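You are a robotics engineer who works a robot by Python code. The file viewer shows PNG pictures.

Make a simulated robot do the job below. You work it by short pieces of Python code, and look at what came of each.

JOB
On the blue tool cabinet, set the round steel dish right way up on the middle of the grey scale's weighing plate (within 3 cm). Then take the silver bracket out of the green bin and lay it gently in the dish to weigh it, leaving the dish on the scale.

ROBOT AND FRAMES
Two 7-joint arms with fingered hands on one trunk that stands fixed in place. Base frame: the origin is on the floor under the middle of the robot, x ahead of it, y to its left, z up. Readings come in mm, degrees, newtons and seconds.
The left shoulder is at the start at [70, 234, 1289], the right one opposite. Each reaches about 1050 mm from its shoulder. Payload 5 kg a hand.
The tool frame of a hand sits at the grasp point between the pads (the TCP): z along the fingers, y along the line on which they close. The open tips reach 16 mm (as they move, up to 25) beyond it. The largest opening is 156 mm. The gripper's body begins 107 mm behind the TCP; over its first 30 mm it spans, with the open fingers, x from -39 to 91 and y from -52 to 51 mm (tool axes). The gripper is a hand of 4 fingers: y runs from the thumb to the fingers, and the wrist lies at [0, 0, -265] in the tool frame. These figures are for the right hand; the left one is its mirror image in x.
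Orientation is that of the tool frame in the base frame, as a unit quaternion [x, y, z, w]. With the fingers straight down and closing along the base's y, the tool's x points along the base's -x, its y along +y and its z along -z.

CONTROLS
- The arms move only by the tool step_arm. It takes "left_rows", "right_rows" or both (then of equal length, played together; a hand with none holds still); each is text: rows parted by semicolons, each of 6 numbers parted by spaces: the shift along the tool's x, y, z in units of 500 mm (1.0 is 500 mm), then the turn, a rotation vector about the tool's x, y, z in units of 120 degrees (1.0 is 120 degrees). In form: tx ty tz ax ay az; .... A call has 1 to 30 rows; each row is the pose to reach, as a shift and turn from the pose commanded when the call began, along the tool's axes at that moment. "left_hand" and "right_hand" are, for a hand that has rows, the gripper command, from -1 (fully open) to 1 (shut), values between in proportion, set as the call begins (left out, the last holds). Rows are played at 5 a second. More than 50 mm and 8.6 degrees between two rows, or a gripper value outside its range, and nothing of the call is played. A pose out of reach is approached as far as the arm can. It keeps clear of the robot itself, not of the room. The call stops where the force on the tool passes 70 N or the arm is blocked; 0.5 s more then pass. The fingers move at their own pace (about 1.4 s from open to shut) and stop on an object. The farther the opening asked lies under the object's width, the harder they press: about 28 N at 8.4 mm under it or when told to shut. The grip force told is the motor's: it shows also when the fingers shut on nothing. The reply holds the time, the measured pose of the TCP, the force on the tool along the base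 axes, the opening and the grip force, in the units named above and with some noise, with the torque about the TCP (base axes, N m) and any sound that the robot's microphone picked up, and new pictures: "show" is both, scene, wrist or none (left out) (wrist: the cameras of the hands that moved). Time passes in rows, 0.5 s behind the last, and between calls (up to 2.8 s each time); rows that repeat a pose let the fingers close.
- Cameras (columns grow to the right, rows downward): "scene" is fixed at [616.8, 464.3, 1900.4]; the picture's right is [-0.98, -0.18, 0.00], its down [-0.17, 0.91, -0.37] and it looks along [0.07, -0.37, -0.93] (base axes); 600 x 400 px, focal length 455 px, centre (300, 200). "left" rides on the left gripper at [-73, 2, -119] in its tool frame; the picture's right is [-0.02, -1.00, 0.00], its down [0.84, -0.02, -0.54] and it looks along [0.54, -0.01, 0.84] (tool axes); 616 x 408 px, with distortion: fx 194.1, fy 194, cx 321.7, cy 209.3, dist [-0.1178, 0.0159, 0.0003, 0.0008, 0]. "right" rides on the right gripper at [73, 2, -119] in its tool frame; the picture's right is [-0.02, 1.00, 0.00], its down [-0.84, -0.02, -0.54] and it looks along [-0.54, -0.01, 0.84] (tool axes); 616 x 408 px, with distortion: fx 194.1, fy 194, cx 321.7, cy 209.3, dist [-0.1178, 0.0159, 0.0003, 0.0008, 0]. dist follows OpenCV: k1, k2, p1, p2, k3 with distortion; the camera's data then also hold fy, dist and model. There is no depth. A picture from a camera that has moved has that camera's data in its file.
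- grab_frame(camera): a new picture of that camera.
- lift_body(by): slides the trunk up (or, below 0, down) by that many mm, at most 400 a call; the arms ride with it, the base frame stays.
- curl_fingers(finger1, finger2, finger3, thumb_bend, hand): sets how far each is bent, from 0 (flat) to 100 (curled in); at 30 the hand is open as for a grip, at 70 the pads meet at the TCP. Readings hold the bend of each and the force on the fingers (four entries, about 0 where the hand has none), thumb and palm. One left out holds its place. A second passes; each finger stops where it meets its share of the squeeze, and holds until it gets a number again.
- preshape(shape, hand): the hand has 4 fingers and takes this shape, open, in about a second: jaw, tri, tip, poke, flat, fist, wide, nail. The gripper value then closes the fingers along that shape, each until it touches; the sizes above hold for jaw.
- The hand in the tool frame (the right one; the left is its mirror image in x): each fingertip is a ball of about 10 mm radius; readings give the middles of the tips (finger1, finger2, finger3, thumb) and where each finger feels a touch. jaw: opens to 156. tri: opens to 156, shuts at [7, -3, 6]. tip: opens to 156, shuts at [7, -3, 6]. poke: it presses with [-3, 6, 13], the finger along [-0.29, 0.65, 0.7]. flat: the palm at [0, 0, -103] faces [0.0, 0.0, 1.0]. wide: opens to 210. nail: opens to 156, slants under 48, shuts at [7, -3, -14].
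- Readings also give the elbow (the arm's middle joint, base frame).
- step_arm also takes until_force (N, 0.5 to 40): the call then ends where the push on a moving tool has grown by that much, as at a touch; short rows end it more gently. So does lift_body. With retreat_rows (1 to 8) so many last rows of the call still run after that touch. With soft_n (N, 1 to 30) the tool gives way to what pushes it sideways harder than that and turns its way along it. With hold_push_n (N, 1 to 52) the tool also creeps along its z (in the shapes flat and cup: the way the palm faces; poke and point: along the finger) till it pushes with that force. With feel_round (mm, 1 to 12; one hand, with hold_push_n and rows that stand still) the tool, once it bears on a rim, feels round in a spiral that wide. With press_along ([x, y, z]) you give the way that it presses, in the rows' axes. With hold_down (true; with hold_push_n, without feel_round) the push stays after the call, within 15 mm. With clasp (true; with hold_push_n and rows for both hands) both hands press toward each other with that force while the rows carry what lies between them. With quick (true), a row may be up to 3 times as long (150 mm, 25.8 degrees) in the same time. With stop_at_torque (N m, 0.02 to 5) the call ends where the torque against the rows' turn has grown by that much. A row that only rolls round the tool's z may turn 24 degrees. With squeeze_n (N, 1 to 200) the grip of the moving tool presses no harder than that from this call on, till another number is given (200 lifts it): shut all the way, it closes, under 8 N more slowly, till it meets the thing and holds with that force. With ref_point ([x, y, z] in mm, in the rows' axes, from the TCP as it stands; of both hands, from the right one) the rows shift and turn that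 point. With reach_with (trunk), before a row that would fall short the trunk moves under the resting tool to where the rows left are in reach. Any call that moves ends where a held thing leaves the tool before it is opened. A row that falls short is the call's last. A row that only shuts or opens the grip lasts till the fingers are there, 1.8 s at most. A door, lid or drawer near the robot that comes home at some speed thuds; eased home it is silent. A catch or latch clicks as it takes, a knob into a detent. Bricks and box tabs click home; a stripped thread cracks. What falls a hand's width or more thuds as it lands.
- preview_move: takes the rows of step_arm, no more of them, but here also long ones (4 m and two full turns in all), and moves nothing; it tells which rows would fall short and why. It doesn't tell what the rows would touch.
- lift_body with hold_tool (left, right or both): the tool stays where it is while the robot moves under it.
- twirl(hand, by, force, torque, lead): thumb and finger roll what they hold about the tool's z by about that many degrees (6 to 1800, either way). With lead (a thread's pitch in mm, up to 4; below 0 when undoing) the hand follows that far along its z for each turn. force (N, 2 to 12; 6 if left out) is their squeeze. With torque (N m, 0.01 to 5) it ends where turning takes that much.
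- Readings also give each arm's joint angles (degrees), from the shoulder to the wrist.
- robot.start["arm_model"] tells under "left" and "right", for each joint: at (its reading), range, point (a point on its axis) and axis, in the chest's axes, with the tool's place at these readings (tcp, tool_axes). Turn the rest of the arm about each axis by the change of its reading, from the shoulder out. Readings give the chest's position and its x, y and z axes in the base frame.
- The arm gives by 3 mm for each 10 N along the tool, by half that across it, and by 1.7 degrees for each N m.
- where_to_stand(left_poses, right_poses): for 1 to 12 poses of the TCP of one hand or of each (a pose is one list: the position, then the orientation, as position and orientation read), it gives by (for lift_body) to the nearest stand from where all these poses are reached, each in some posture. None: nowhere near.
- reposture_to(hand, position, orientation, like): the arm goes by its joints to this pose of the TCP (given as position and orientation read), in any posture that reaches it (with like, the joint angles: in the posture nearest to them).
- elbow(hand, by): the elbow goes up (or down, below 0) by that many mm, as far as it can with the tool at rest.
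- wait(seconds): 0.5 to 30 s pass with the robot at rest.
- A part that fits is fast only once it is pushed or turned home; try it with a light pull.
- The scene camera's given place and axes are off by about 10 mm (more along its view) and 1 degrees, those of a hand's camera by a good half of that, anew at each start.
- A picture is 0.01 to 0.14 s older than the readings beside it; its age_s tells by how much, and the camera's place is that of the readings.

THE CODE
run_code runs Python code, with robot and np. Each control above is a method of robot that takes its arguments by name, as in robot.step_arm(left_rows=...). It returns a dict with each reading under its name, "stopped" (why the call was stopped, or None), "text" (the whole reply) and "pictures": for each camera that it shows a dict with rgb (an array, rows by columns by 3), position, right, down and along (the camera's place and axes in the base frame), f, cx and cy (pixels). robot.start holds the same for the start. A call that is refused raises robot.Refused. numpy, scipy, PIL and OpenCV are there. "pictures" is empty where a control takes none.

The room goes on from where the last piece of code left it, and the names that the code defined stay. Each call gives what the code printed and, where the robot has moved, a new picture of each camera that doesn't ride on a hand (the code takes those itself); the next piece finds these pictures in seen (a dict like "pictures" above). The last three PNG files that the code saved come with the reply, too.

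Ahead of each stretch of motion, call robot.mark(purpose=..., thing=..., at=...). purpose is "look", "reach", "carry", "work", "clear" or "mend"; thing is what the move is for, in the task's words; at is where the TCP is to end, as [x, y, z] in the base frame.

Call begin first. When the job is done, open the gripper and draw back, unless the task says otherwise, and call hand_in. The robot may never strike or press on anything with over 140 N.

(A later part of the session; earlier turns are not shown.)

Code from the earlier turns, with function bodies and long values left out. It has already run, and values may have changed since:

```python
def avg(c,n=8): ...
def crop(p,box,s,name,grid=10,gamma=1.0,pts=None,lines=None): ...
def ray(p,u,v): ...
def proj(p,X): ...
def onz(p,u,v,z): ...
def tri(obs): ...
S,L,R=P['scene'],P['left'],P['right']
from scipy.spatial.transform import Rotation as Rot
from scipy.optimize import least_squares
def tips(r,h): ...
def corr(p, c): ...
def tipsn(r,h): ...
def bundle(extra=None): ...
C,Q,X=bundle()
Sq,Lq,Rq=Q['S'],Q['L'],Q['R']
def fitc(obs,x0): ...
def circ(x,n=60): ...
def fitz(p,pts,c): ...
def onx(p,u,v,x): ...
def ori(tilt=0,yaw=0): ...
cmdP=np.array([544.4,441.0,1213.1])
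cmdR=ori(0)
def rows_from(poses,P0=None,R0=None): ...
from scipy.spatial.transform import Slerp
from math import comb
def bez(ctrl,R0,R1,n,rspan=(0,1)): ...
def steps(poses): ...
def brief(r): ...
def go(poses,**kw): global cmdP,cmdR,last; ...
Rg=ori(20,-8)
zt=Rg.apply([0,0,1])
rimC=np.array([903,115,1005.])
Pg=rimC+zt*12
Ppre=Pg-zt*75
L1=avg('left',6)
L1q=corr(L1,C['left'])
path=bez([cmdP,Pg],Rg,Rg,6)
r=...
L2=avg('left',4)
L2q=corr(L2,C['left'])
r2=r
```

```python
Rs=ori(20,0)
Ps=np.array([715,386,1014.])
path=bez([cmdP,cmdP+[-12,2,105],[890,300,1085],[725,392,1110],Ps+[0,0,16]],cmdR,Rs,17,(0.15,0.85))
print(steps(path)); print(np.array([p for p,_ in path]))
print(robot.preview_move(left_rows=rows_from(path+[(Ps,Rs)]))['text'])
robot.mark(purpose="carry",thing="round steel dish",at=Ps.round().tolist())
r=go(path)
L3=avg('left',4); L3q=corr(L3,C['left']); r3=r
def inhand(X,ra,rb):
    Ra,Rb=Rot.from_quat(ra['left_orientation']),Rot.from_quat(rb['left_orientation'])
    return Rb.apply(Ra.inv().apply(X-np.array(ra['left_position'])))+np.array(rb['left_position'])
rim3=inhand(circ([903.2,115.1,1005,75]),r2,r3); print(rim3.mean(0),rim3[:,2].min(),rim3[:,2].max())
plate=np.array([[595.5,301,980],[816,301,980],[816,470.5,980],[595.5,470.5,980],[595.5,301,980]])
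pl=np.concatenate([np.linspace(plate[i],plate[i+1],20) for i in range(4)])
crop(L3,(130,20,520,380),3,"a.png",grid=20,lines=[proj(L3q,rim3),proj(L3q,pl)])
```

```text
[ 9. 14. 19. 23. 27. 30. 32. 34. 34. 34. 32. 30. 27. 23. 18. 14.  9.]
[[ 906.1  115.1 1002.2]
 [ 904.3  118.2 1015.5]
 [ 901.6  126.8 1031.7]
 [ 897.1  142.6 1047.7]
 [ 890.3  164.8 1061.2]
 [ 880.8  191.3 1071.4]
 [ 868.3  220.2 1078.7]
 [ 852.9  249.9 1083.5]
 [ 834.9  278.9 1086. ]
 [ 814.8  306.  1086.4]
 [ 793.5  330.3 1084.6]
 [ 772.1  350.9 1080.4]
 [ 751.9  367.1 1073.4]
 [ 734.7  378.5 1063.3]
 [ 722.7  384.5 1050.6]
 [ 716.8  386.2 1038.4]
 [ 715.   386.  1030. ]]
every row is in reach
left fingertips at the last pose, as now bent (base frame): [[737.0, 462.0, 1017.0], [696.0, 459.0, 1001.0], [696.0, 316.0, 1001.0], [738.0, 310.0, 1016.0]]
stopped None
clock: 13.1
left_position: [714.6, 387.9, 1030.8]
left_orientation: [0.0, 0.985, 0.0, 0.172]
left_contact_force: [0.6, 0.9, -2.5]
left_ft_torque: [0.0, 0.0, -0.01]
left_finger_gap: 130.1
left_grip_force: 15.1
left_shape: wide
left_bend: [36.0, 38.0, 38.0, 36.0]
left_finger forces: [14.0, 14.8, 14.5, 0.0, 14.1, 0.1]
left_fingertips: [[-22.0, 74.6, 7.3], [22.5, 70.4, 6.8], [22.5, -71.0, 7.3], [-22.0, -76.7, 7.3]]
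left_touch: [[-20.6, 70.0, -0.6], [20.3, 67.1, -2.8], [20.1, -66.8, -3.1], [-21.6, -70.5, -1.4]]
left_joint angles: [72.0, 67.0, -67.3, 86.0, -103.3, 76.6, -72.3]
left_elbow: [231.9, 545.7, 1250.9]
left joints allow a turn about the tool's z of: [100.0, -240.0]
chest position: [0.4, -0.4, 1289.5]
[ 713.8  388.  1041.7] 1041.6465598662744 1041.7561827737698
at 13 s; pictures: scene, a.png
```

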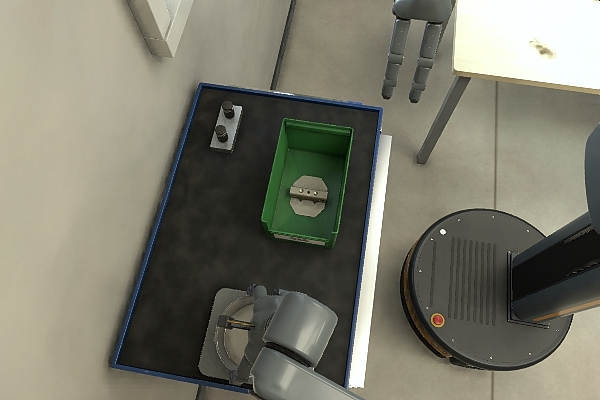

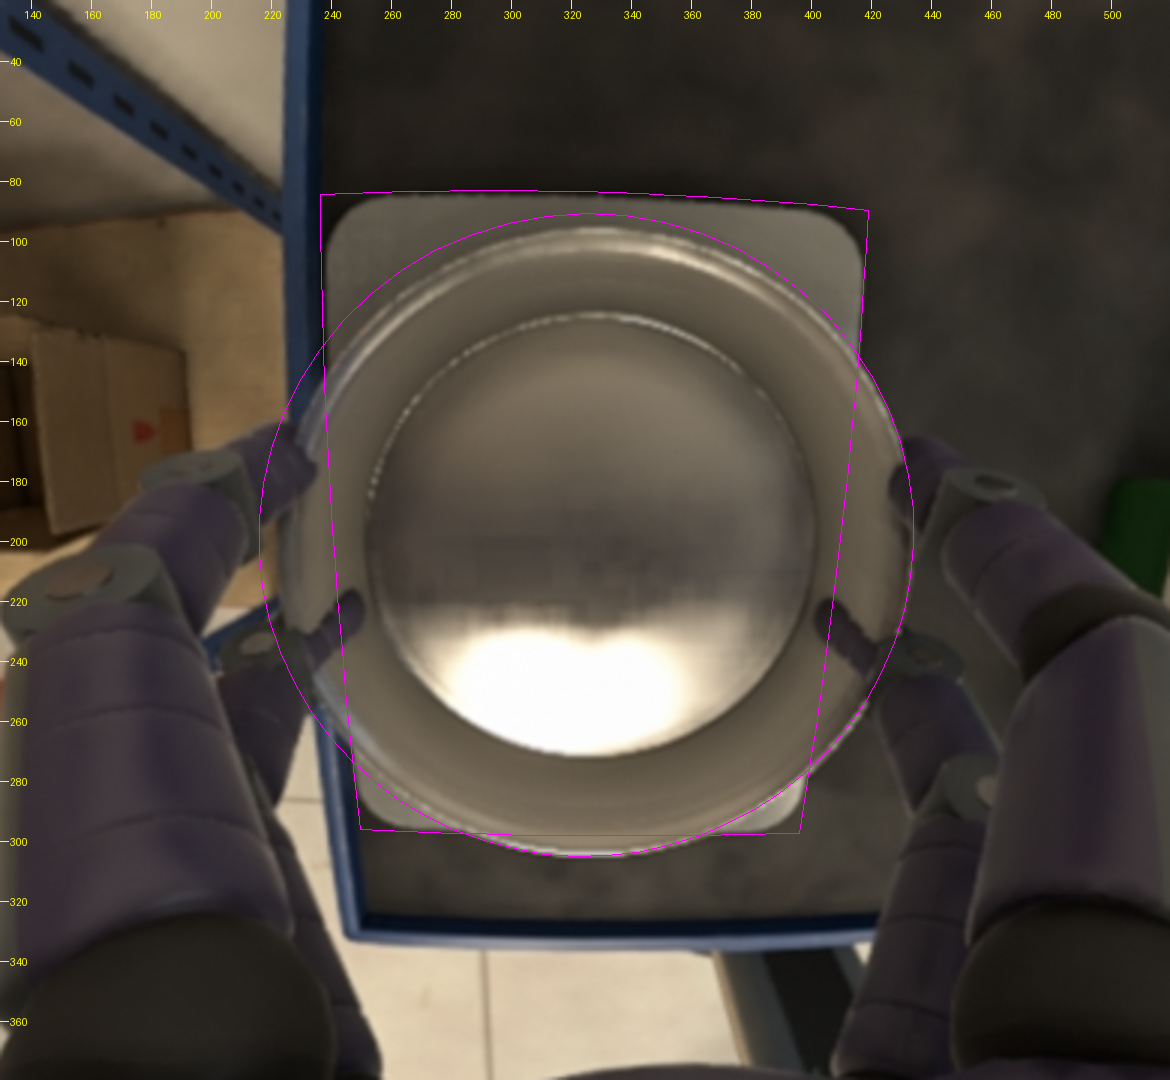

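```python
robot.mark(purpose="carry",thing="round steel dish",at=Ps.round().tolist())
path=[(np.array([715,386,z]),Rs) for z in [1026,1022,1019,1016.5,1014.5,1012.5,1010.5,1008.5]]
r=go(path,until_force=2.0)
L4=avg('left',4); L4q=corr(L4,C['left']); r4=r
rim4=inhand(circ([903.2,115.1,1005,75]),r2,r4); print(rim4[:-1].mean(0))
crop(L4,(130,20,520,380),3,"a.png",grid=20,lines=[proj(L4q,rim4),proj(L4q,pl)])
```

```text
stopped stopped in row 8 (left hand): the force on the tool changed by as much as was asked; the commanded pose now lies on the row's line, as far along as the tool got
clock: 15.2
left_position: [713.9, 388.7, 1012.1]
left_orientation: [-0.001, 0.985, 0.0, 0.172]
left_contact_force: [-0.5, -0.5, -2.1]
left_ft_torque: [-0.02, -0.03, 0.0]
left_finger_gap: 130.1
left_grip_force: 14.8
left_shape: wide
left_bend: [36.0, 38.0, 38.0, 36.0]
left_finger forces: [14.0, 15.0, 14.1, 0.1, 14.4, 0.0]
left_fingertips: [[-22.3, 75.7, 5.2], [22.5, 70.4, 6.8], [22.5, -71.0, 7.3], [-22.0, -76.7, 7.3]]
left_touch: [[-21.4, 70.7, -0.8], [20.3, 66.8, -4.3], [20.5, -67.7, -3.5], [-20.7, -70.2, -1.2]]
left_joint angles: [70.5, 66.9, -67.7, 85.7, -103.8, 74.7, -72.2]
left_elbow: [229.2, 546.1, 1244.4]
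left joints allow a turn about the tool's z of: [100.0, -240.0]
chest position: [0.2, -0.4, 1289.5]
stopped in row 8 (left hand): the force on the tool changed by as much as was asked; the commanded pose now lies on the row's line, as far along as the tool got
[ 711.9  388.6 1023. ]
at 15 s; pictures: scene, a.png
```

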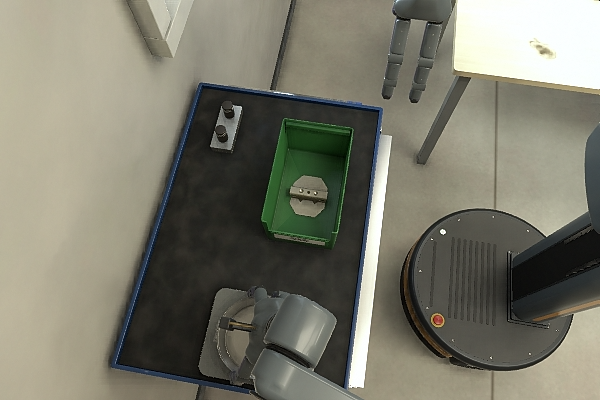

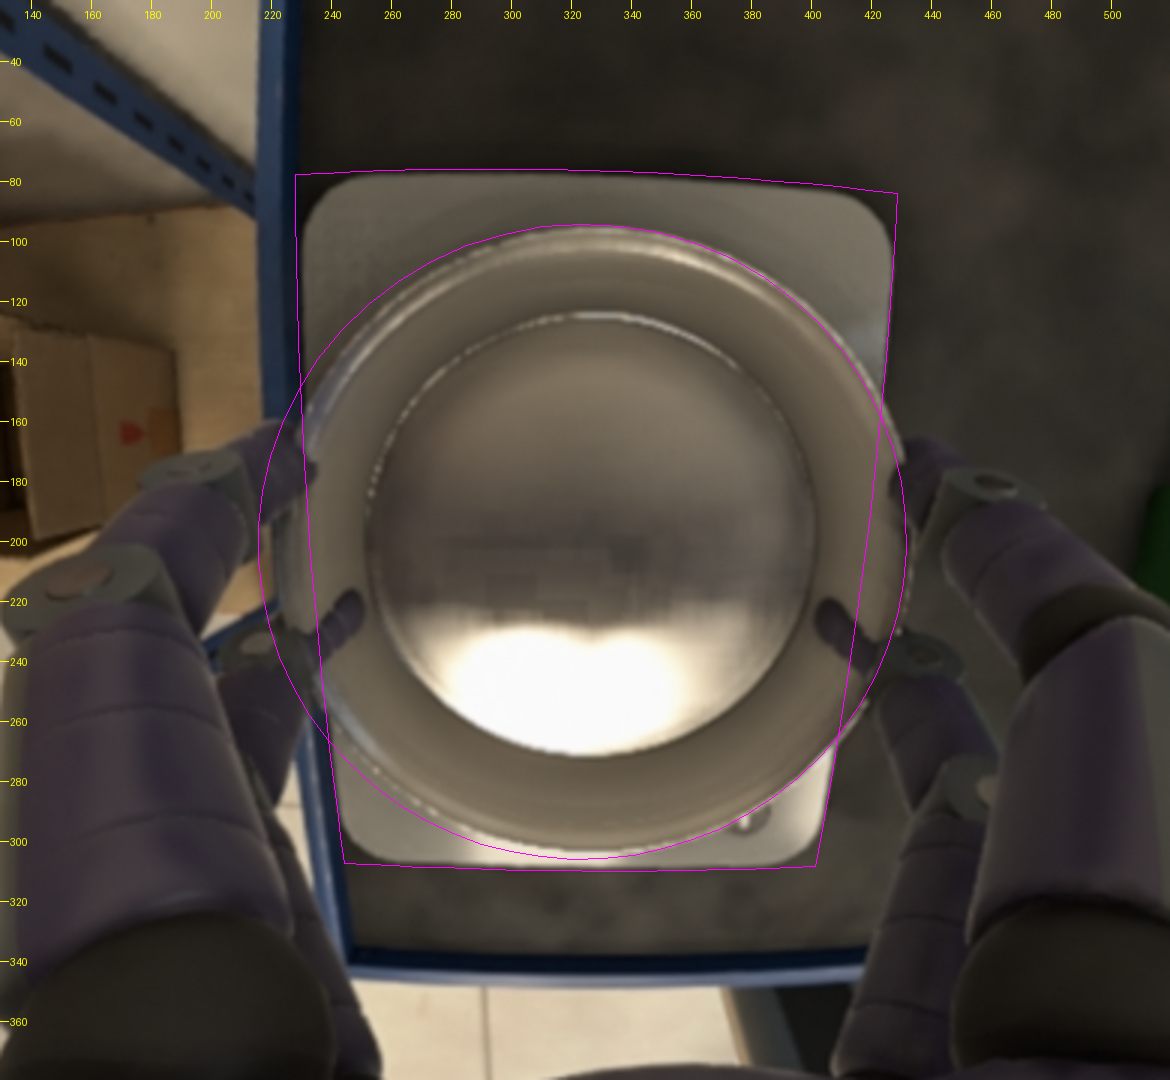

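```python
Rb=ori(3,0); zb=Rb.apply([0,0,1])
Pb=np.array([665.5,66,984.5]); Pbpre=Pb-zb*125
P0=cmdP.copy()
path=bez([P0,P0+[-22,0,130],[675,300,1150],[657,80,1150],Pbpre],cmdR,Rb,15,(0.15,0.9))
print(steps(path)); print(np.array([p for p,_ in path]))
pv=robot.preview_move(left_rows=rows_from(path+[(Pb,Rb)]))['text']; print(pv)
if pv.startswith('every row'):
    robot.mark(purpose="clear",thing="round steel dish",at=P0.round().tolist())
    r=go([(P0,cmdR)],left_hand=-0.65)
    robot.mark(purpose="reach",thing="silver bracket",at=Pbpre.round().tolist())
    r=go(path)
    L5=avg('left',6); L5q=corr(L5,C['left']); r5=r
    bar=np.array([[624.5,57.5,986],[706.5,57.5,986],[706.5,74.3,986],[624.5,74.3,986],[624.5,57.5,986]])
    foot=np.array([[687,17.7,966],[645,17.5,966],[627,40.3,966],[626.4,88.8,966],[644,113,966],[687,112.3,966],[704.5,90,966],[704.5,40,966],[687,17.7,966]])
    bint=np.array([[738.5,181,1086],[738.3,-49.3,1086],[592,-49,1086],[592.6,180.7,1086]])
    def dens(a): return np.concatenate([np.linspace(a[i],a[i+1],15) for i in range(len(a)-1)])
    crop(L5,(150,20,500,340),4,"a.png",grid=20,lines=[proj(L5q,dens(a)) for a in (bar,foot,bint)])
```

```text
[10. 17. 23. 28. 33. 36. 38. 39. 38. 36. 33. 28. 23. 17. 10.]
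[[ 712.2  388.5 1022.1]
 [ 709.2  387.1 1038.4]
 [ 704.7  382.3 1060.3]
 [ 698.8  370.5 1085. ]
 [ 691.9  348.1 1107.6]
 [ 685.2  316.7 1123.7]
 [ 679.3  280.4 1133.4]
 [ 674.1  242.4 1138.4]
 [ 669.7  204.6 1140. ]
 [ 666.1  168.8 1139.1]
 [ 663.2  136.4 1136.1]
 [ 661.   108.7 1131.3]
 [ 659.5   86.8 1125. ]
 [ 658.9   72.2 1117.2]
 [ 659.    66.  1109.3]]
every row is in reach
left fingertips at the last pose, as now bent (base frame): [[688.0, 139.0, 981.0], [644.0, 135.0, 977.0], [644.0, -7.0, 977.0], [688.0, -13.0, 980.0]]
stopped None
clock: 16.7
left_position: [714.6, 386.4, 1012.2]
left_orientation: [0.0, 0.985, 0.0, 0.172]
left_contact_force: [0.2, 0.1, 0.4]
left_mean force: [-0.04, 0.27, -0.59]
left_ft_torque: [-0.01, -0.01, 0.02]
left_finger_gap: 171.9
left_grip_force: 0.1
left_shape: wide
left_bend: [24.0, 23.0, 24.0, 21.0]
left_finger forces: [0.1, 0.0, 0.0, 0.0, 0.0, 0.0]
left_fingertips: [[-21.3, 96.1, 0.6], [22.0, 97.4, 1.1], [21.7, -96.1, 2.6], [-21.2, -96.0, 0.9]]
left_joint angles: [70.7, 66.7, -67.7, 85.6, -103.8, 74.9, -72.2]
left_elbow: [232.7, 541.4, 1245.2]
left joints allow a turn about the tool's z of: [100.0, -240.0]
chest position: [-0.0, -0.6, 1289.5]
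stopped None
clock: 20.1
left_position: [659.8, 63.6, 1109.6]
left_orientation: [0.001, 1.0, 0.001, 0.031]
left_contact_force: [-0.6, 0.1, 0.4]
left_ft_torque: [-0.01, 0.0, -0.03]
left_finger_gap: 171.9
left_grip_force: 0.2
left_shape: wide
left_bend: [23.0, 23.0, 24.0, 20.0]
left_finger forces: [0.0, 0.1, 0.0, 0.0, 0.0, 0.0]
left_fingertips: [[-21.3, 96.1, 0.6], [22.0, 97.4, 1.1], [21.7, -96.1, 2.6], [-21.2, -96.0, 0.9]]
left_joint angles: [83.4, 30.2, -68.9, 79.1, -102.0, 103.9, -44.3]
left_elbow: [387.2, 382.5, 1262.9]
left joints allow a turn about the tool's z of: [120.0, -220.0]
chest position: [0.2, -0.9, 1289.5]
at 20 s; pictures: scene, a.png
```

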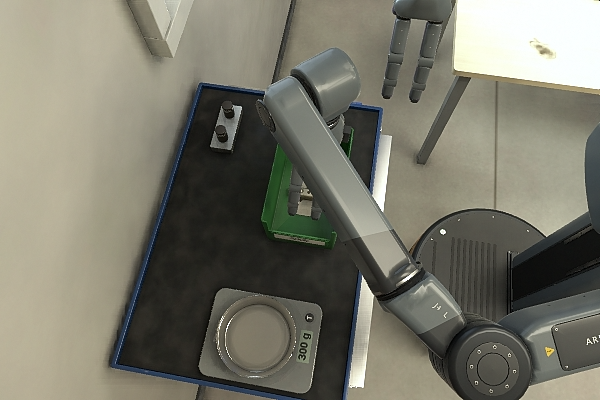

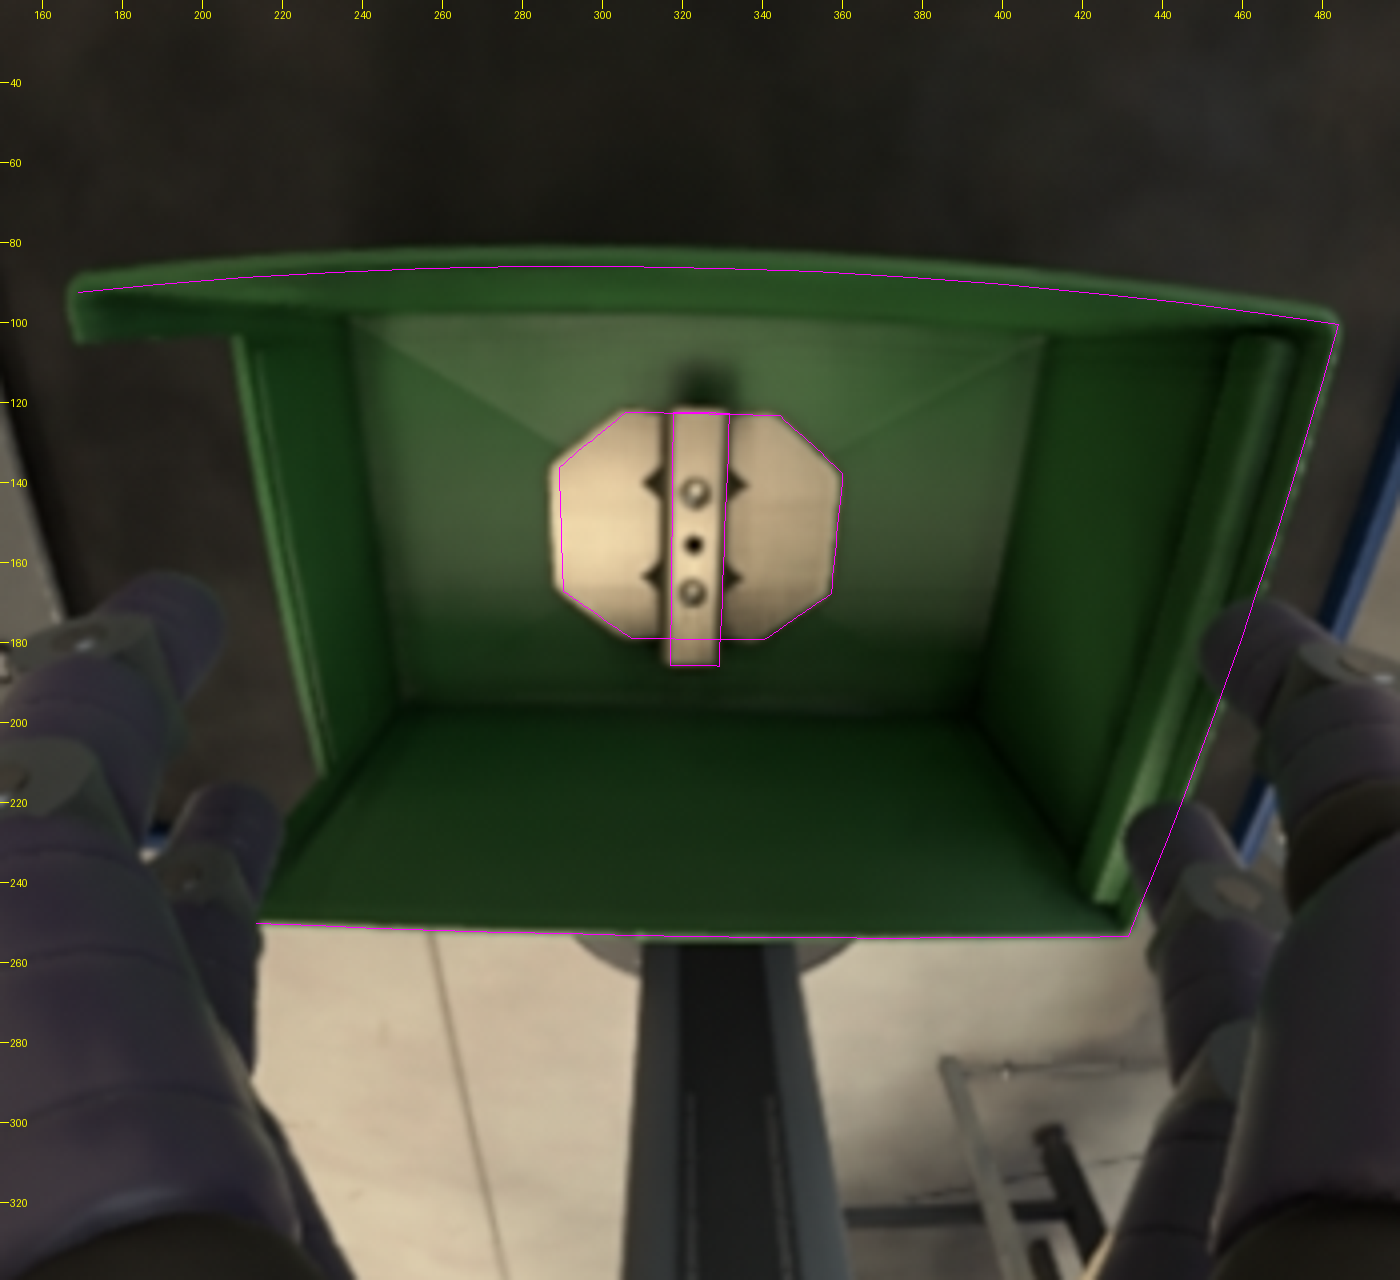

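```python
S5=avg('scene',8); S5q=corr(S5,C['scene'])
crop(L5,(275,105,375,200),10,"a.png",grid=5)
crop(S5,(190,280,330,400),8,"b.png",lines=[proj(S5q,circ([713,387,1023,75]))],pts=proj(S5q,[[705.7,386,980],[713,387,983]]))
print('hole',tri([(L5q,323,155.6),(Lq,539.9,83.5),(Sq,308,191.9),(Rq,384,183.6)]))
print('foot',tri([(L5q,287.3,136),(Lq,513.3,66.8),(Sq,295.3,213)]),tri([(L5q,288.3,167.3),(Lq,503.5,93),(Sq,314.3,216.5)]))
print('bin top',tri([(L5q,168,89),(Sq,261,220)]),tri([(L5q,483.5,99),(Sq,283.5,118.3),(Rq,340.5,234)]))
```

```text
hole (array([666. ,  66.2, 985.8]), [1.0, 0.5, 0.4, 0.6])
foot (array([686.9, 114. , 968. ]), [1.0, 0.7, 1.0]) (array([644. , 115. , 967.8]), [0.9, 0.8, 0.9])
bin top (array([ 739.9,  181.1, 1085.9]), [1.1, 1.1]) (array([ 738.8,  -49.2, 1085.3]), [0.7, 0.7, 0.4])
at 20 s; pictures: a.png, b.png
```

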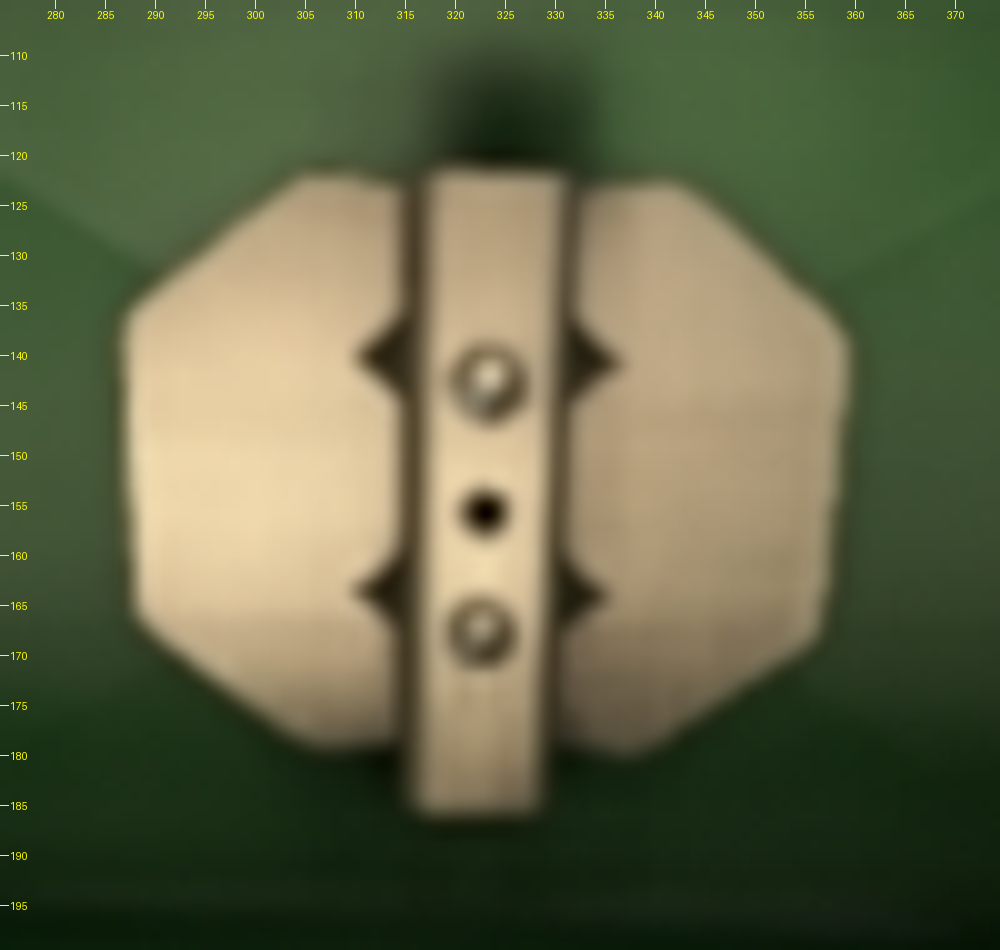

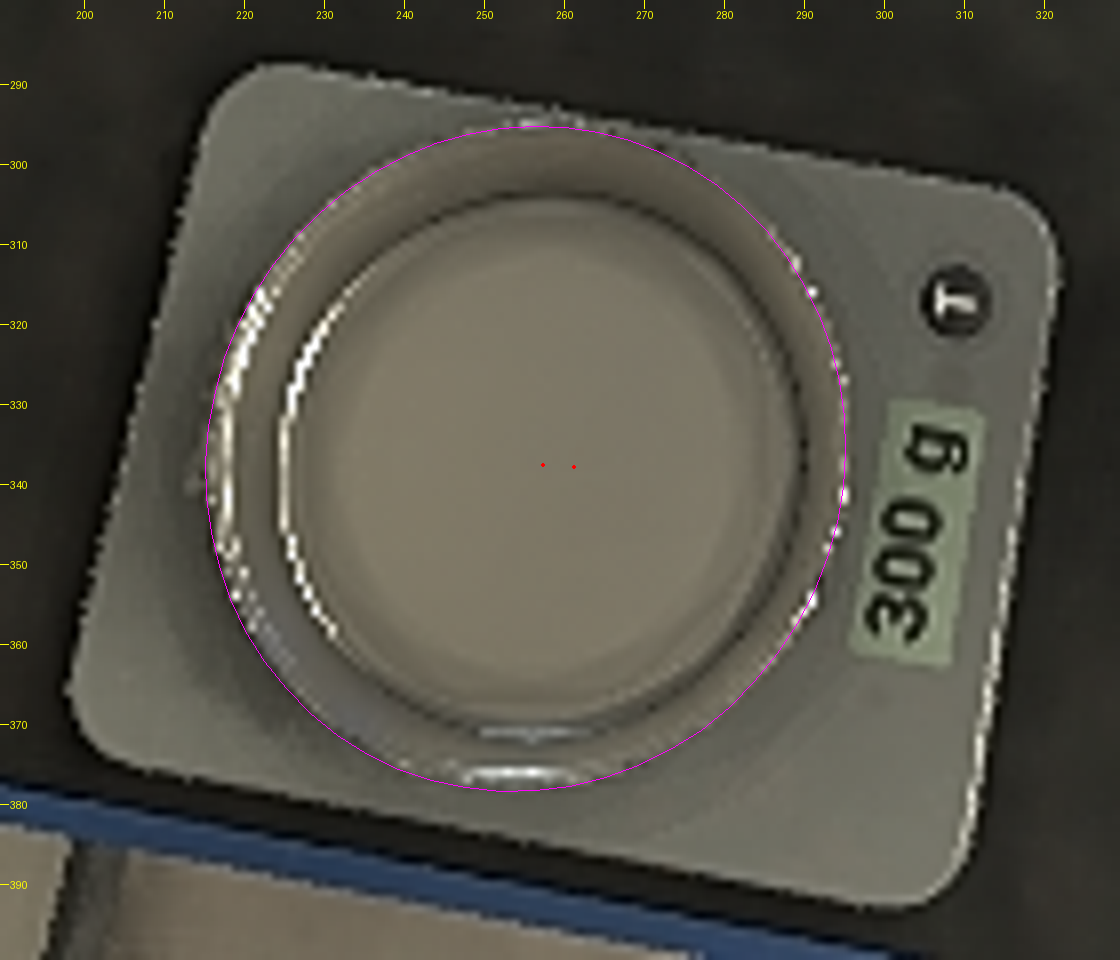

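```python
Pb=np.array([665.7,66.3,989.0])
robot.mark(purpose="reach",thing="silver bracket",at=Pb.round().tolist())
path=bez([cmdP,Pb-zb*23],cmdR,Rb,7); print(steps(path))
r=go(path,left_hand=0.675)
L6=avg('left',6); L6q=corr(L6,C['left']); r6=r
print(tips(r,'left'))
crop(L6,(220,80,430,290),5,"a.png",grid=10,lines=[proj(L6q,dens(a)) for a in (bar,foot)],pts=proj(L6q,tips(r,'left')),gamma=0.8)
```

```text
[ 7. 14. 18. 20. 18. 14.  7.]
stopped None
clock: 21.9
left_position: [665.1, 65.7, 1011.2]
left_orientation: [0.001, 1.0, 0.001, 0.027]
left_contact_force: [0.3, -1.0, 0.2]
left_ft_torque: [-0.03, 0.01, 0.0]
left_finger_gap: 64.6
left_grip_force: 0.0
left_shape: wide
left_bend: [57.0, 56.0, 56.0, 50.0]
left_finger forces: [0.0, 0.0, 0.1, 0.0, 0.0, 0.0]
left_fingertips: [[-22.4, 34.5, 6.3], [22.1, 36.1, 6.0], [22.5, -37.0, 6.5], [-22.5, -47.7, 7.0]]
left_joint angles: [76.8, 31.1, -72.3, 79.0, -105.4, 96.1, -45.1]
left_elbow: [381.0, 388.4, 1224.9]
left joints allow a turn about the tool's z of: [120.0, -220.0]
chest position: [0.1, -0.7, 1289.5]
[[ 687.9  100.2 1006.2]
 [ 643.4  101.9 1004.1]
 [ 642.9   28.8 1003.4]
 [ 687.9   18.  1005.3]]
at 22 s; pictures: scene, a.png
```

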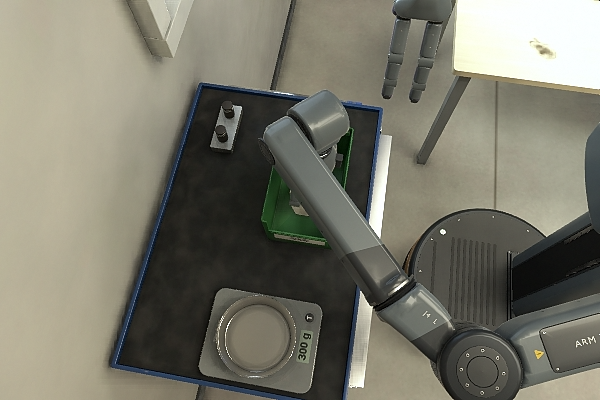

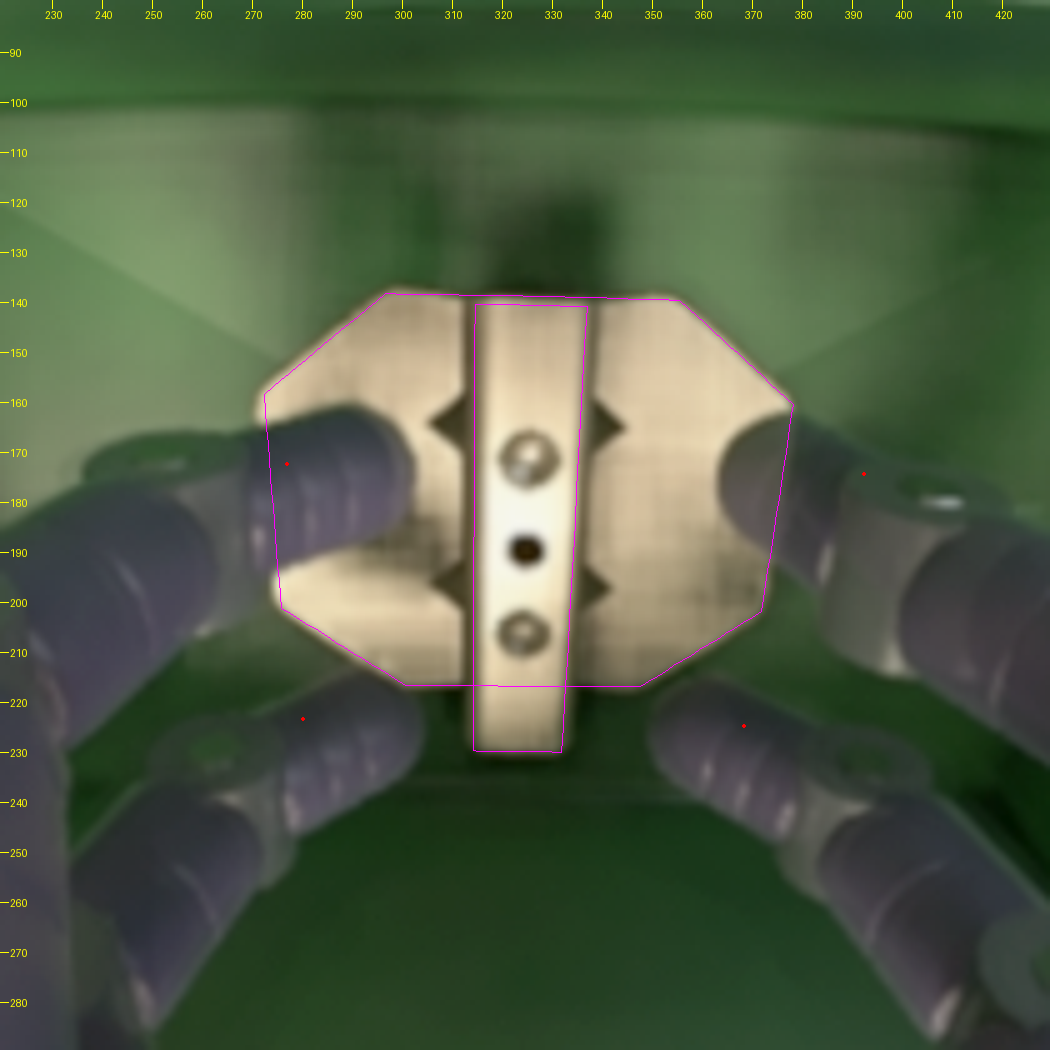

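```python
Pb=np.array([665.7,66.3,985.0])
robot.mark(purpose="reach",thing="silver bracket",at=Pb.round().tolist())
path=[(Pb-zb*d,Rb) for d in [22,17,12,7,3,0]]
r=go(path,until_force=3.0)
print(tips(r,'left'))
t=np.array(r['left_fingertips'])
if np.abs(np.abs(t[:,1])-np.abs(t[:,1]).mean()).max()<5 and r['left_position'][2]<990:
    r=go([(cmdP,cmdR)],left_hand=1,squeeze_n=18)
    print(tips(r,'left'))
L7=avg('left',6); L7q=corr(L7,C['left']); r7=r
crop(L7,(220,80,430,290),5,"a.png",grid=10,lines=[proj(L7q,dens(a)) for a in (bar,foot)],pts=proj(L7q,tips(r,'left')),gamma=0.8)
```

```text
stopped None
clock: 23.8
left_position: [667.3, 65.1, 985.6]
left_orientation: [0.001, 1.0, -0.001, 0.026]
left_contact_force: [-0.2, -0.4, -0.5]
left_ft_torque: [-0.01, -0.03, -0.02]
left_finger_gap: 35.5
left_grip_force: 0.1
left_shape: wide
left_bend: [61.0, 62.0, 61.0, 61.0]
left_finger forces: [0.0, 0.0, 0.0, 0.0, 0.1, 0.0]
left_fingertips: [[-22.2, 26.9, 6.2], [22.0, 26.0, 5.9], [21.7, -25.8, 6.1], [-21.9, -27.6, 6.1]]
left_joint angles: [75.1, 30.9, -73.3, 78.3, -106.4, 93.9, -45.5]
left_elbow: [380.5, 385.5, 1213.2]
left joints allow a turn about the tool's z of: [120.0, -220.0]
chest position: [0.1, -0.6, 1289.5]
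[[689.8  91.9 980.5]
 [645.7  91.1 978.5]
 [645.9  39.3 978.4]
 [689.4  37.4 980.7]]
stopped None
clock: 25.5
left_position: [667.5, 64.7, 987.2]
left_orientation: [0.001, 1.0, 0.0, 0.024]
left_contact_force: [-0.9, 0.6, 2.1]
left_mean force: [-0.05, -0.11, 1.05]
left_ft_torque: [-0.03, 0.24, 0.05]
left_finger_gap: 17.0
left_grip_force: 18.1
left_shape: wide
left_bend: [66.0, 65.0, 67.0, 66.0]
left_finger forces: [15.0, 16.5, 17.2, 0.0, 14.4, 0.0]
left_fingertips: [[-21.8, 18.1, 6.1], [22.1, 19.4, 6.8], [21.8, -16.0, 5.9], [-22.4, -15.4, 5.0]]
left_touch: [[-21.8, 12.2, 6.2], [19.2, 15.1, 11.5], [19.5, -10.8, 12.5], [-21.5, -8.2, 4.6]]
left_joint angles: [75.2, 30.8, -73.2, 78.1, -106.3, 94.1, -45.6]
left_elbow: [377.1, 387.1, 1216.9]
left joints allow a turn about the tool's z of: [120.0, -220.0]
chest position: [-0.3, -0.8, 1289.5]
[[689.6  82.8 982.2]
 [645.8  84.1 979.3]
 [646.   48.7 980.3]
 [690.1  49.3 983.3]]
at 26 s; pictures: scene, a.png
```

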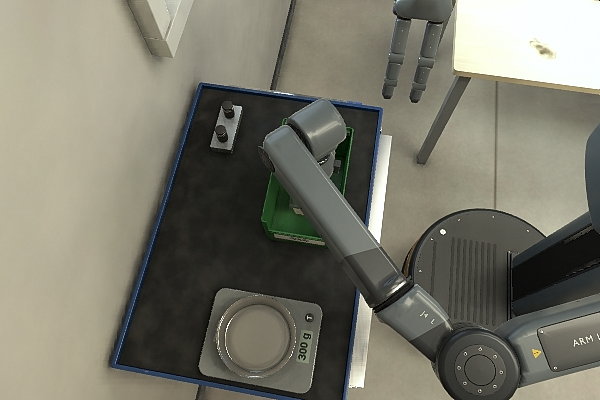

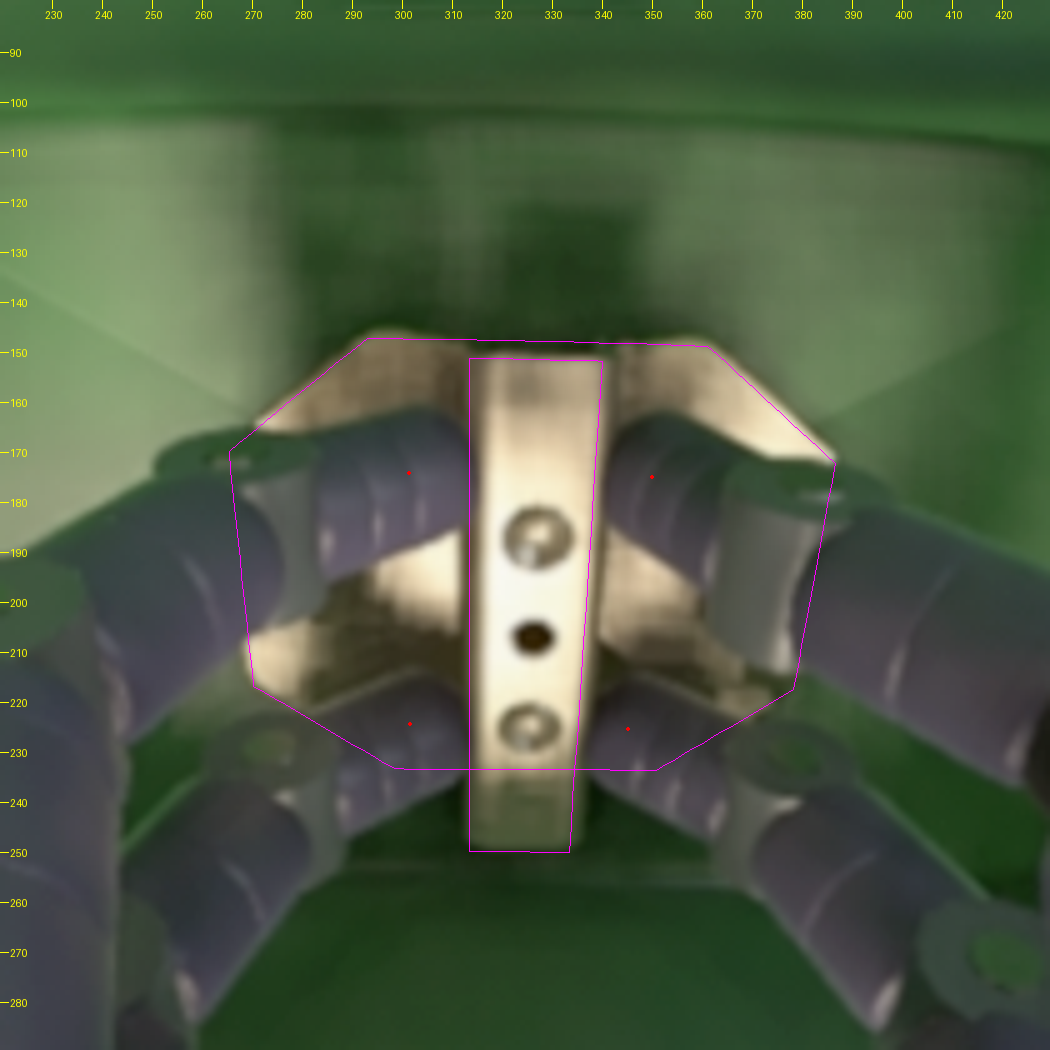

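```python
robot.mark(purpose="carry",thing="silver bracket",at=[714,385,1006])
path=bez([cmdP,cmdP+[0,0,30]],cmdR,Rb,4); print(steps(path))
r=go(path)
L8=avg('left',6); L8q=corr(L8,C['left']); r8=r
print(inhand(foot,r7,r8)[:-1].mean(0))
crop(L8,(220,80,430,290),5,"a.png",grid=10,lines=[proj(L7q,dens(a)) for a in (bar,foot)],pts=proj(L8q,tips(r,'left')),gamma=0.8)
```

```text
[ 5. 10. 10.  5.]
stopped None
clock: 26.6
left_position: [666.3, 64.5, 1016.0]
left_orientation: [0.001, 1.0, 0.0, 0.026]
left_contact_force: [-0.1, 0.6, -1.3]
left_ft_torque: [-0.06, 0.02, 0.01]
left_finger_gap: 15.3
left_grip_force: 18.3
left_shape: wide
left_bend: [66.0, 71.0, 72.0, 66.0]
left_finger forces: [15.1, 0.1, 0.1, 0.0, 15.2, 0.0]
left_fingertips: [[-21.8, 18.1, 6.1], [21.9, 8.9, 1.9], [22.6, -4.2, 2.5], [-22.4, -15.4, 5.0]]
left_touch: [[-21.9, 12.2, 6.6], -, -, [-22.1, -8.3, 5.3]]
left_joint angles: [77.2, 30.8, -72.3, 78.6, -105.2, 96.3, -45.2]
left_elbow: [381.9, 386.3, 1228.1]
left joints allow a turn about the tool's z of: [120.0, -220.0]
chest position: [0.4, -0.6, 1289.5]
[664.6  64.7 994.8]
at 27 s; pictures: scene, a.png
```

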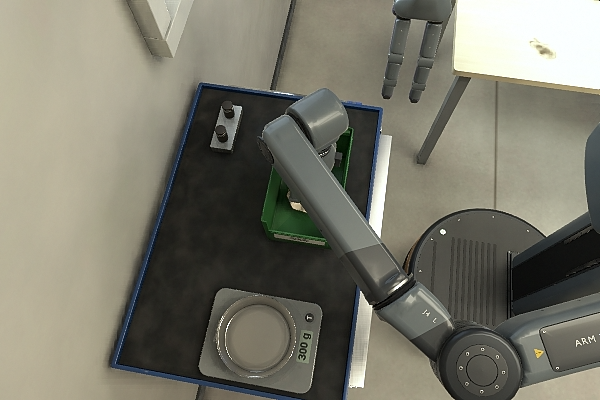

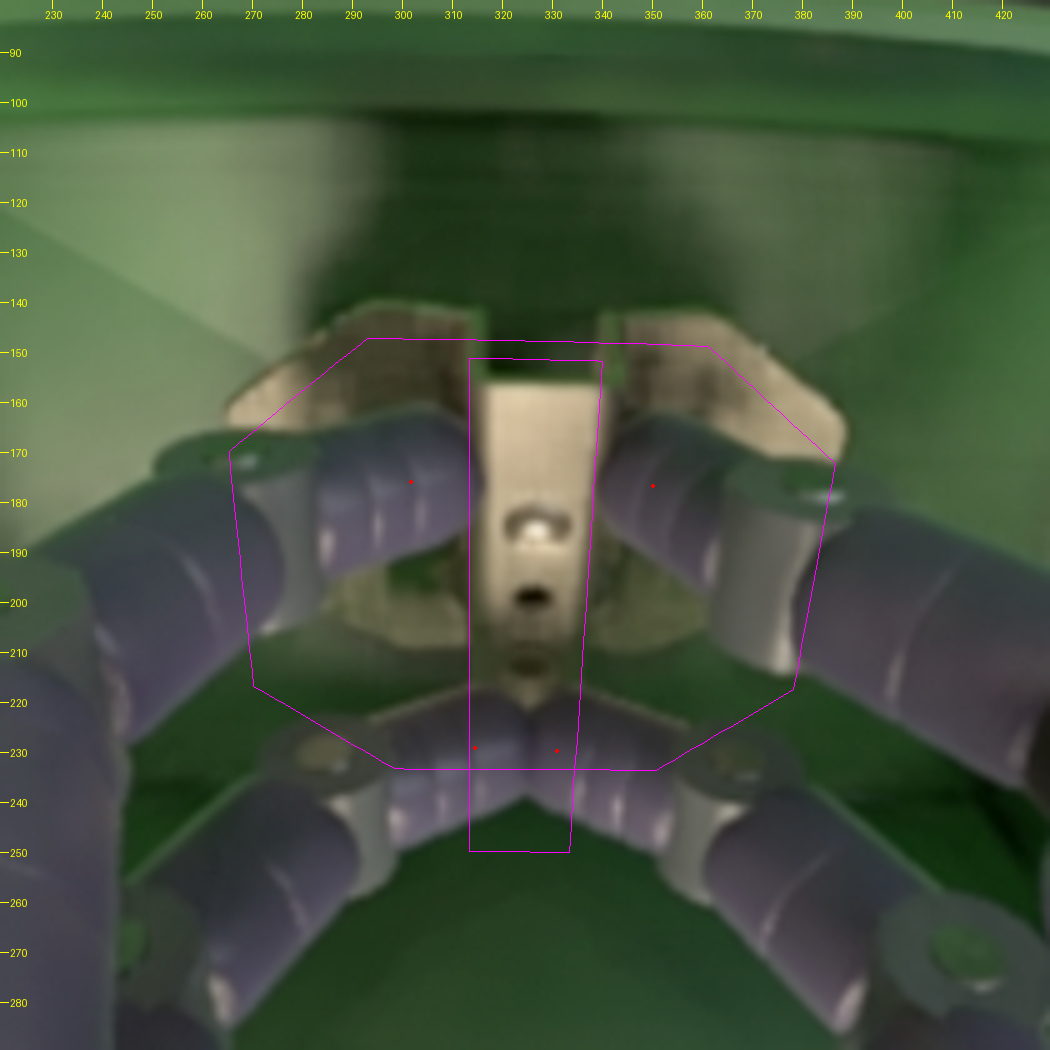

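```python
print('ribs',[onz(L6q,u,v,967)-[666,66.2,0] for u,v in [(304.5,164),(345,165),(305,195.7),(342,197)]])
# bracket model, origin at bar middle on the foot's top
M=np.array([[0,0,20],[16.3,0,21.5],[-16.3,0,21.5],[40.8,0,20],[39,21,0],[39,-21,0],[-39,18,0],[-39,-18,0]])
U=np.array([[326,198.8],[326.5,184.5],[325.7,210.5],[327.5,156.3],[297,139.5],[358,142],[305,209],[345,209.7]])
def res(x): return (proj(L8q,Rot.from_rotvec(np.radians(x[3:])).apply(M)+x[:3])-U).ravel()
s=least_squares(res,[670,66,985,0,-20,0],loss='soft_l1'); print(s.x,s.fun)
Rk=Rot.from_rotvec(np.radians(s.x[3:])); print('near bottom edge',Rk.apply([-39,0,-2])+s.x[:3],'far',Rk.apply([39,0,-2])+s.x[:3])
print('pinch in bracket frame',Rk.inv().apply(tips(r8,'left')-s.x[:3]))
crop(L5,(275,105,375,200),10,"a.png",grid=5)
crop(L,(510,45,565,115),14,"b.png",grid=5,gamma=0.55)
```

```text
ribs [array([ 16.4,  17.4, 967. ]), array([ 16.2, -18.8, 967. ]), array([-15.1,  17.6, 967. ]), array([-15.8, -18.3, 967. ])]
[675.   64.4 985.5  -1.6 -22.6   0.6] [-0.1 -0.1 -0.1  0.8 -0.3  2.2  0.  -0.6  0.5  0.3 -0.1 -0.8  2.3 -0.5
 -1.8 -0.2]
near bottom edge [639.8  63.7 968.7] far [711.8  64.9 998.6]
pinch in bracket frame [[ 22.4  17.3  18.9]
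 [-17.5   8.4  37.3]
 [-18.6  -4.7  36.6]
 [ 22.8 -16.2  18.9]]
at 27 s; pictures: a.png, b.png
```

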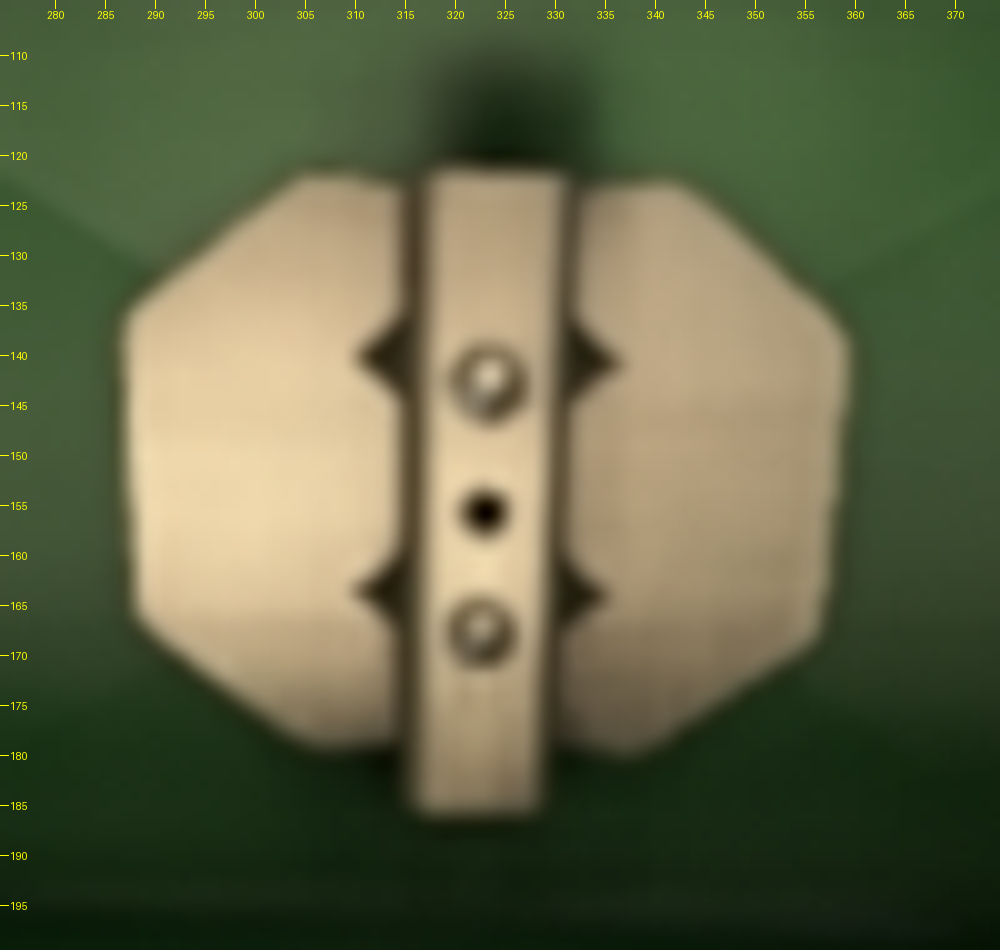

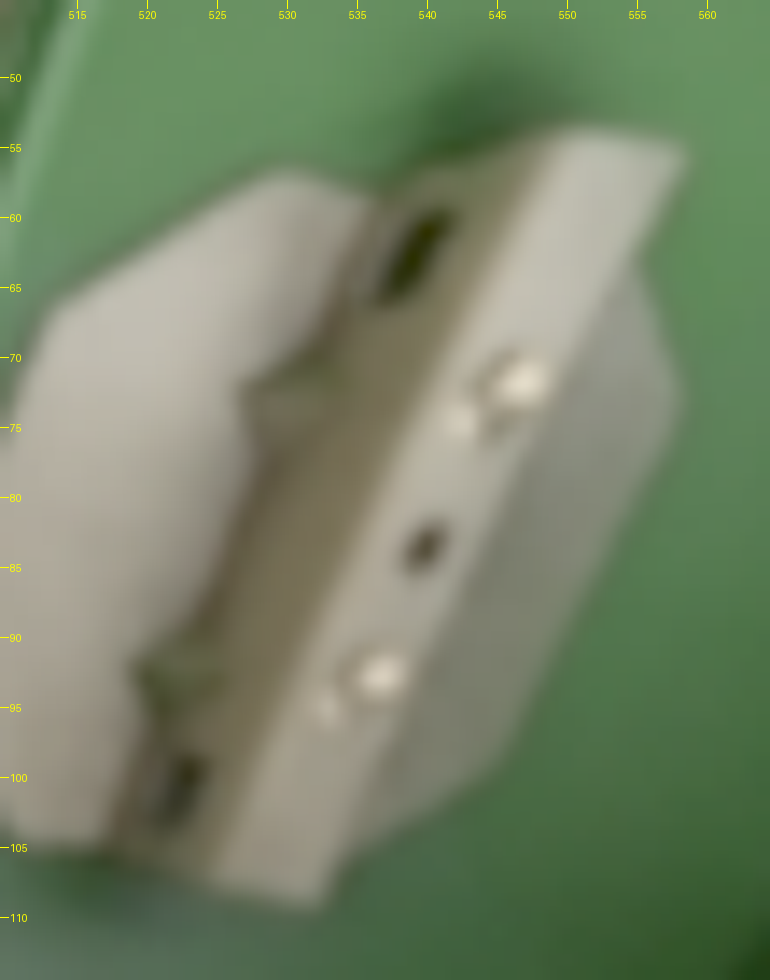

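```python
Pd=np.array([677,65.5,988.0])
robot.mark(purpose="mend",thing="silver bracket",at=Pd.round().tolist())
r=robot.curl_fingers(finger2=59,finger3=59,hand="left"); brief(r)
if r['left_finger forces'][0]>3:
    path=bez([cmdP,cmdP+[5,0,-12],Pd],cmdR,Rb,7); print(steps(path))
    r=go(path,until_force=4.0)
L9=avg('left',6); L9q=corr(L9,C['left']); r9=r
print(tips(r,'left'))
crop(L9,(220,80,430,290),5,"a.png",grid=10,lines=[proj(L9q,dens(a)+[10,-1,0]) for a in (bar,foot)],pts=proj(L9q,tips(r,'left')),gamma=0.8)
```

```text
stopped None
clock: 27.7
left_position: [666.2, 64.4, 1015.5]
left_orientation: [0.001, 1.0, 0.0, 0.026]
left_contact_force: [0.6, -0.4, -1.6]
left_mean force: [-0.1, -0.05, -1.31]
left_ft_torque: [0.0, 0.0, 0.01]
left_finger_gap: 18.4
left_grip_force: 15.1
left_shape: fingers
left_bend: [66.0, 61.0, 63.0, 66.0]
left_finger forces: [15.2, 0.0, 0.0, 0.0, 15.2, 0.0]
left_fingertips: [[-21.8, 18.1, 6.1], [21.8, 27.1, 5.9], [21.9, -23.0, 5.7], [-22.4, -15.4, 5.0]]
left_touch: [[-22.4, 11.6, 5.7], -, -, [-22.3, -7.9, 4.7]]
left_joint angles: [77.1, 30.8, -72.4, 78.6, -105.2, 96.3, -45.2]
left_elbow: [381.9, 386.3, 1228.1]
chest position: [0.2, -0.7, 1289.5]
[2. 4. 5. 6. 5. 4. 2.]
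stopped None
clock: 29.5
left_position: [678.4, 63.0, 987.7]
left_orientation: [0.0, 1.0, 0.0, 0.025]
left_contact_force: [-0.3, 0.1, -0.5]
left_ft_torque: [0.04, 0.03, 0.01]
left_finger_gap: 18.4
left_grip_force: 15.2
left_shape: fingers
left_bend: [66.0, 61.0, 63.0, 66.0]
left_finger forces: [15.4, 0.0, 0.1, 0.0, 15.4, 0.0]
left_fingertips: [[-21.8, 18.1, 6.1], [22.1, 27.7, 6.0], [22.6, -23.9, 6.0], [-22.4, -15.4, 5.0]]
left_touch: [[-22.3, 12.0, 6.1], -, -, [-22.8, -7.4, 4.8]]
left_joint angles: [75.8, 29.6, -73.4, 75.7, -106.4, 93.9, -46.7]
left_elbow: [383.4, 379.9, 1220.4]
left joints allow a turn about the tool's z of: [120.0, -220.0]
chest position: [0.1, -0.6, 1289.5]
[[700.5  81.1 982.7]
 [656.6  90.7 980.6]
 [656.1  39.1 980.6]
 [701.   47.6 983.8]]
at 29 s; pictures: scene, a.png
```

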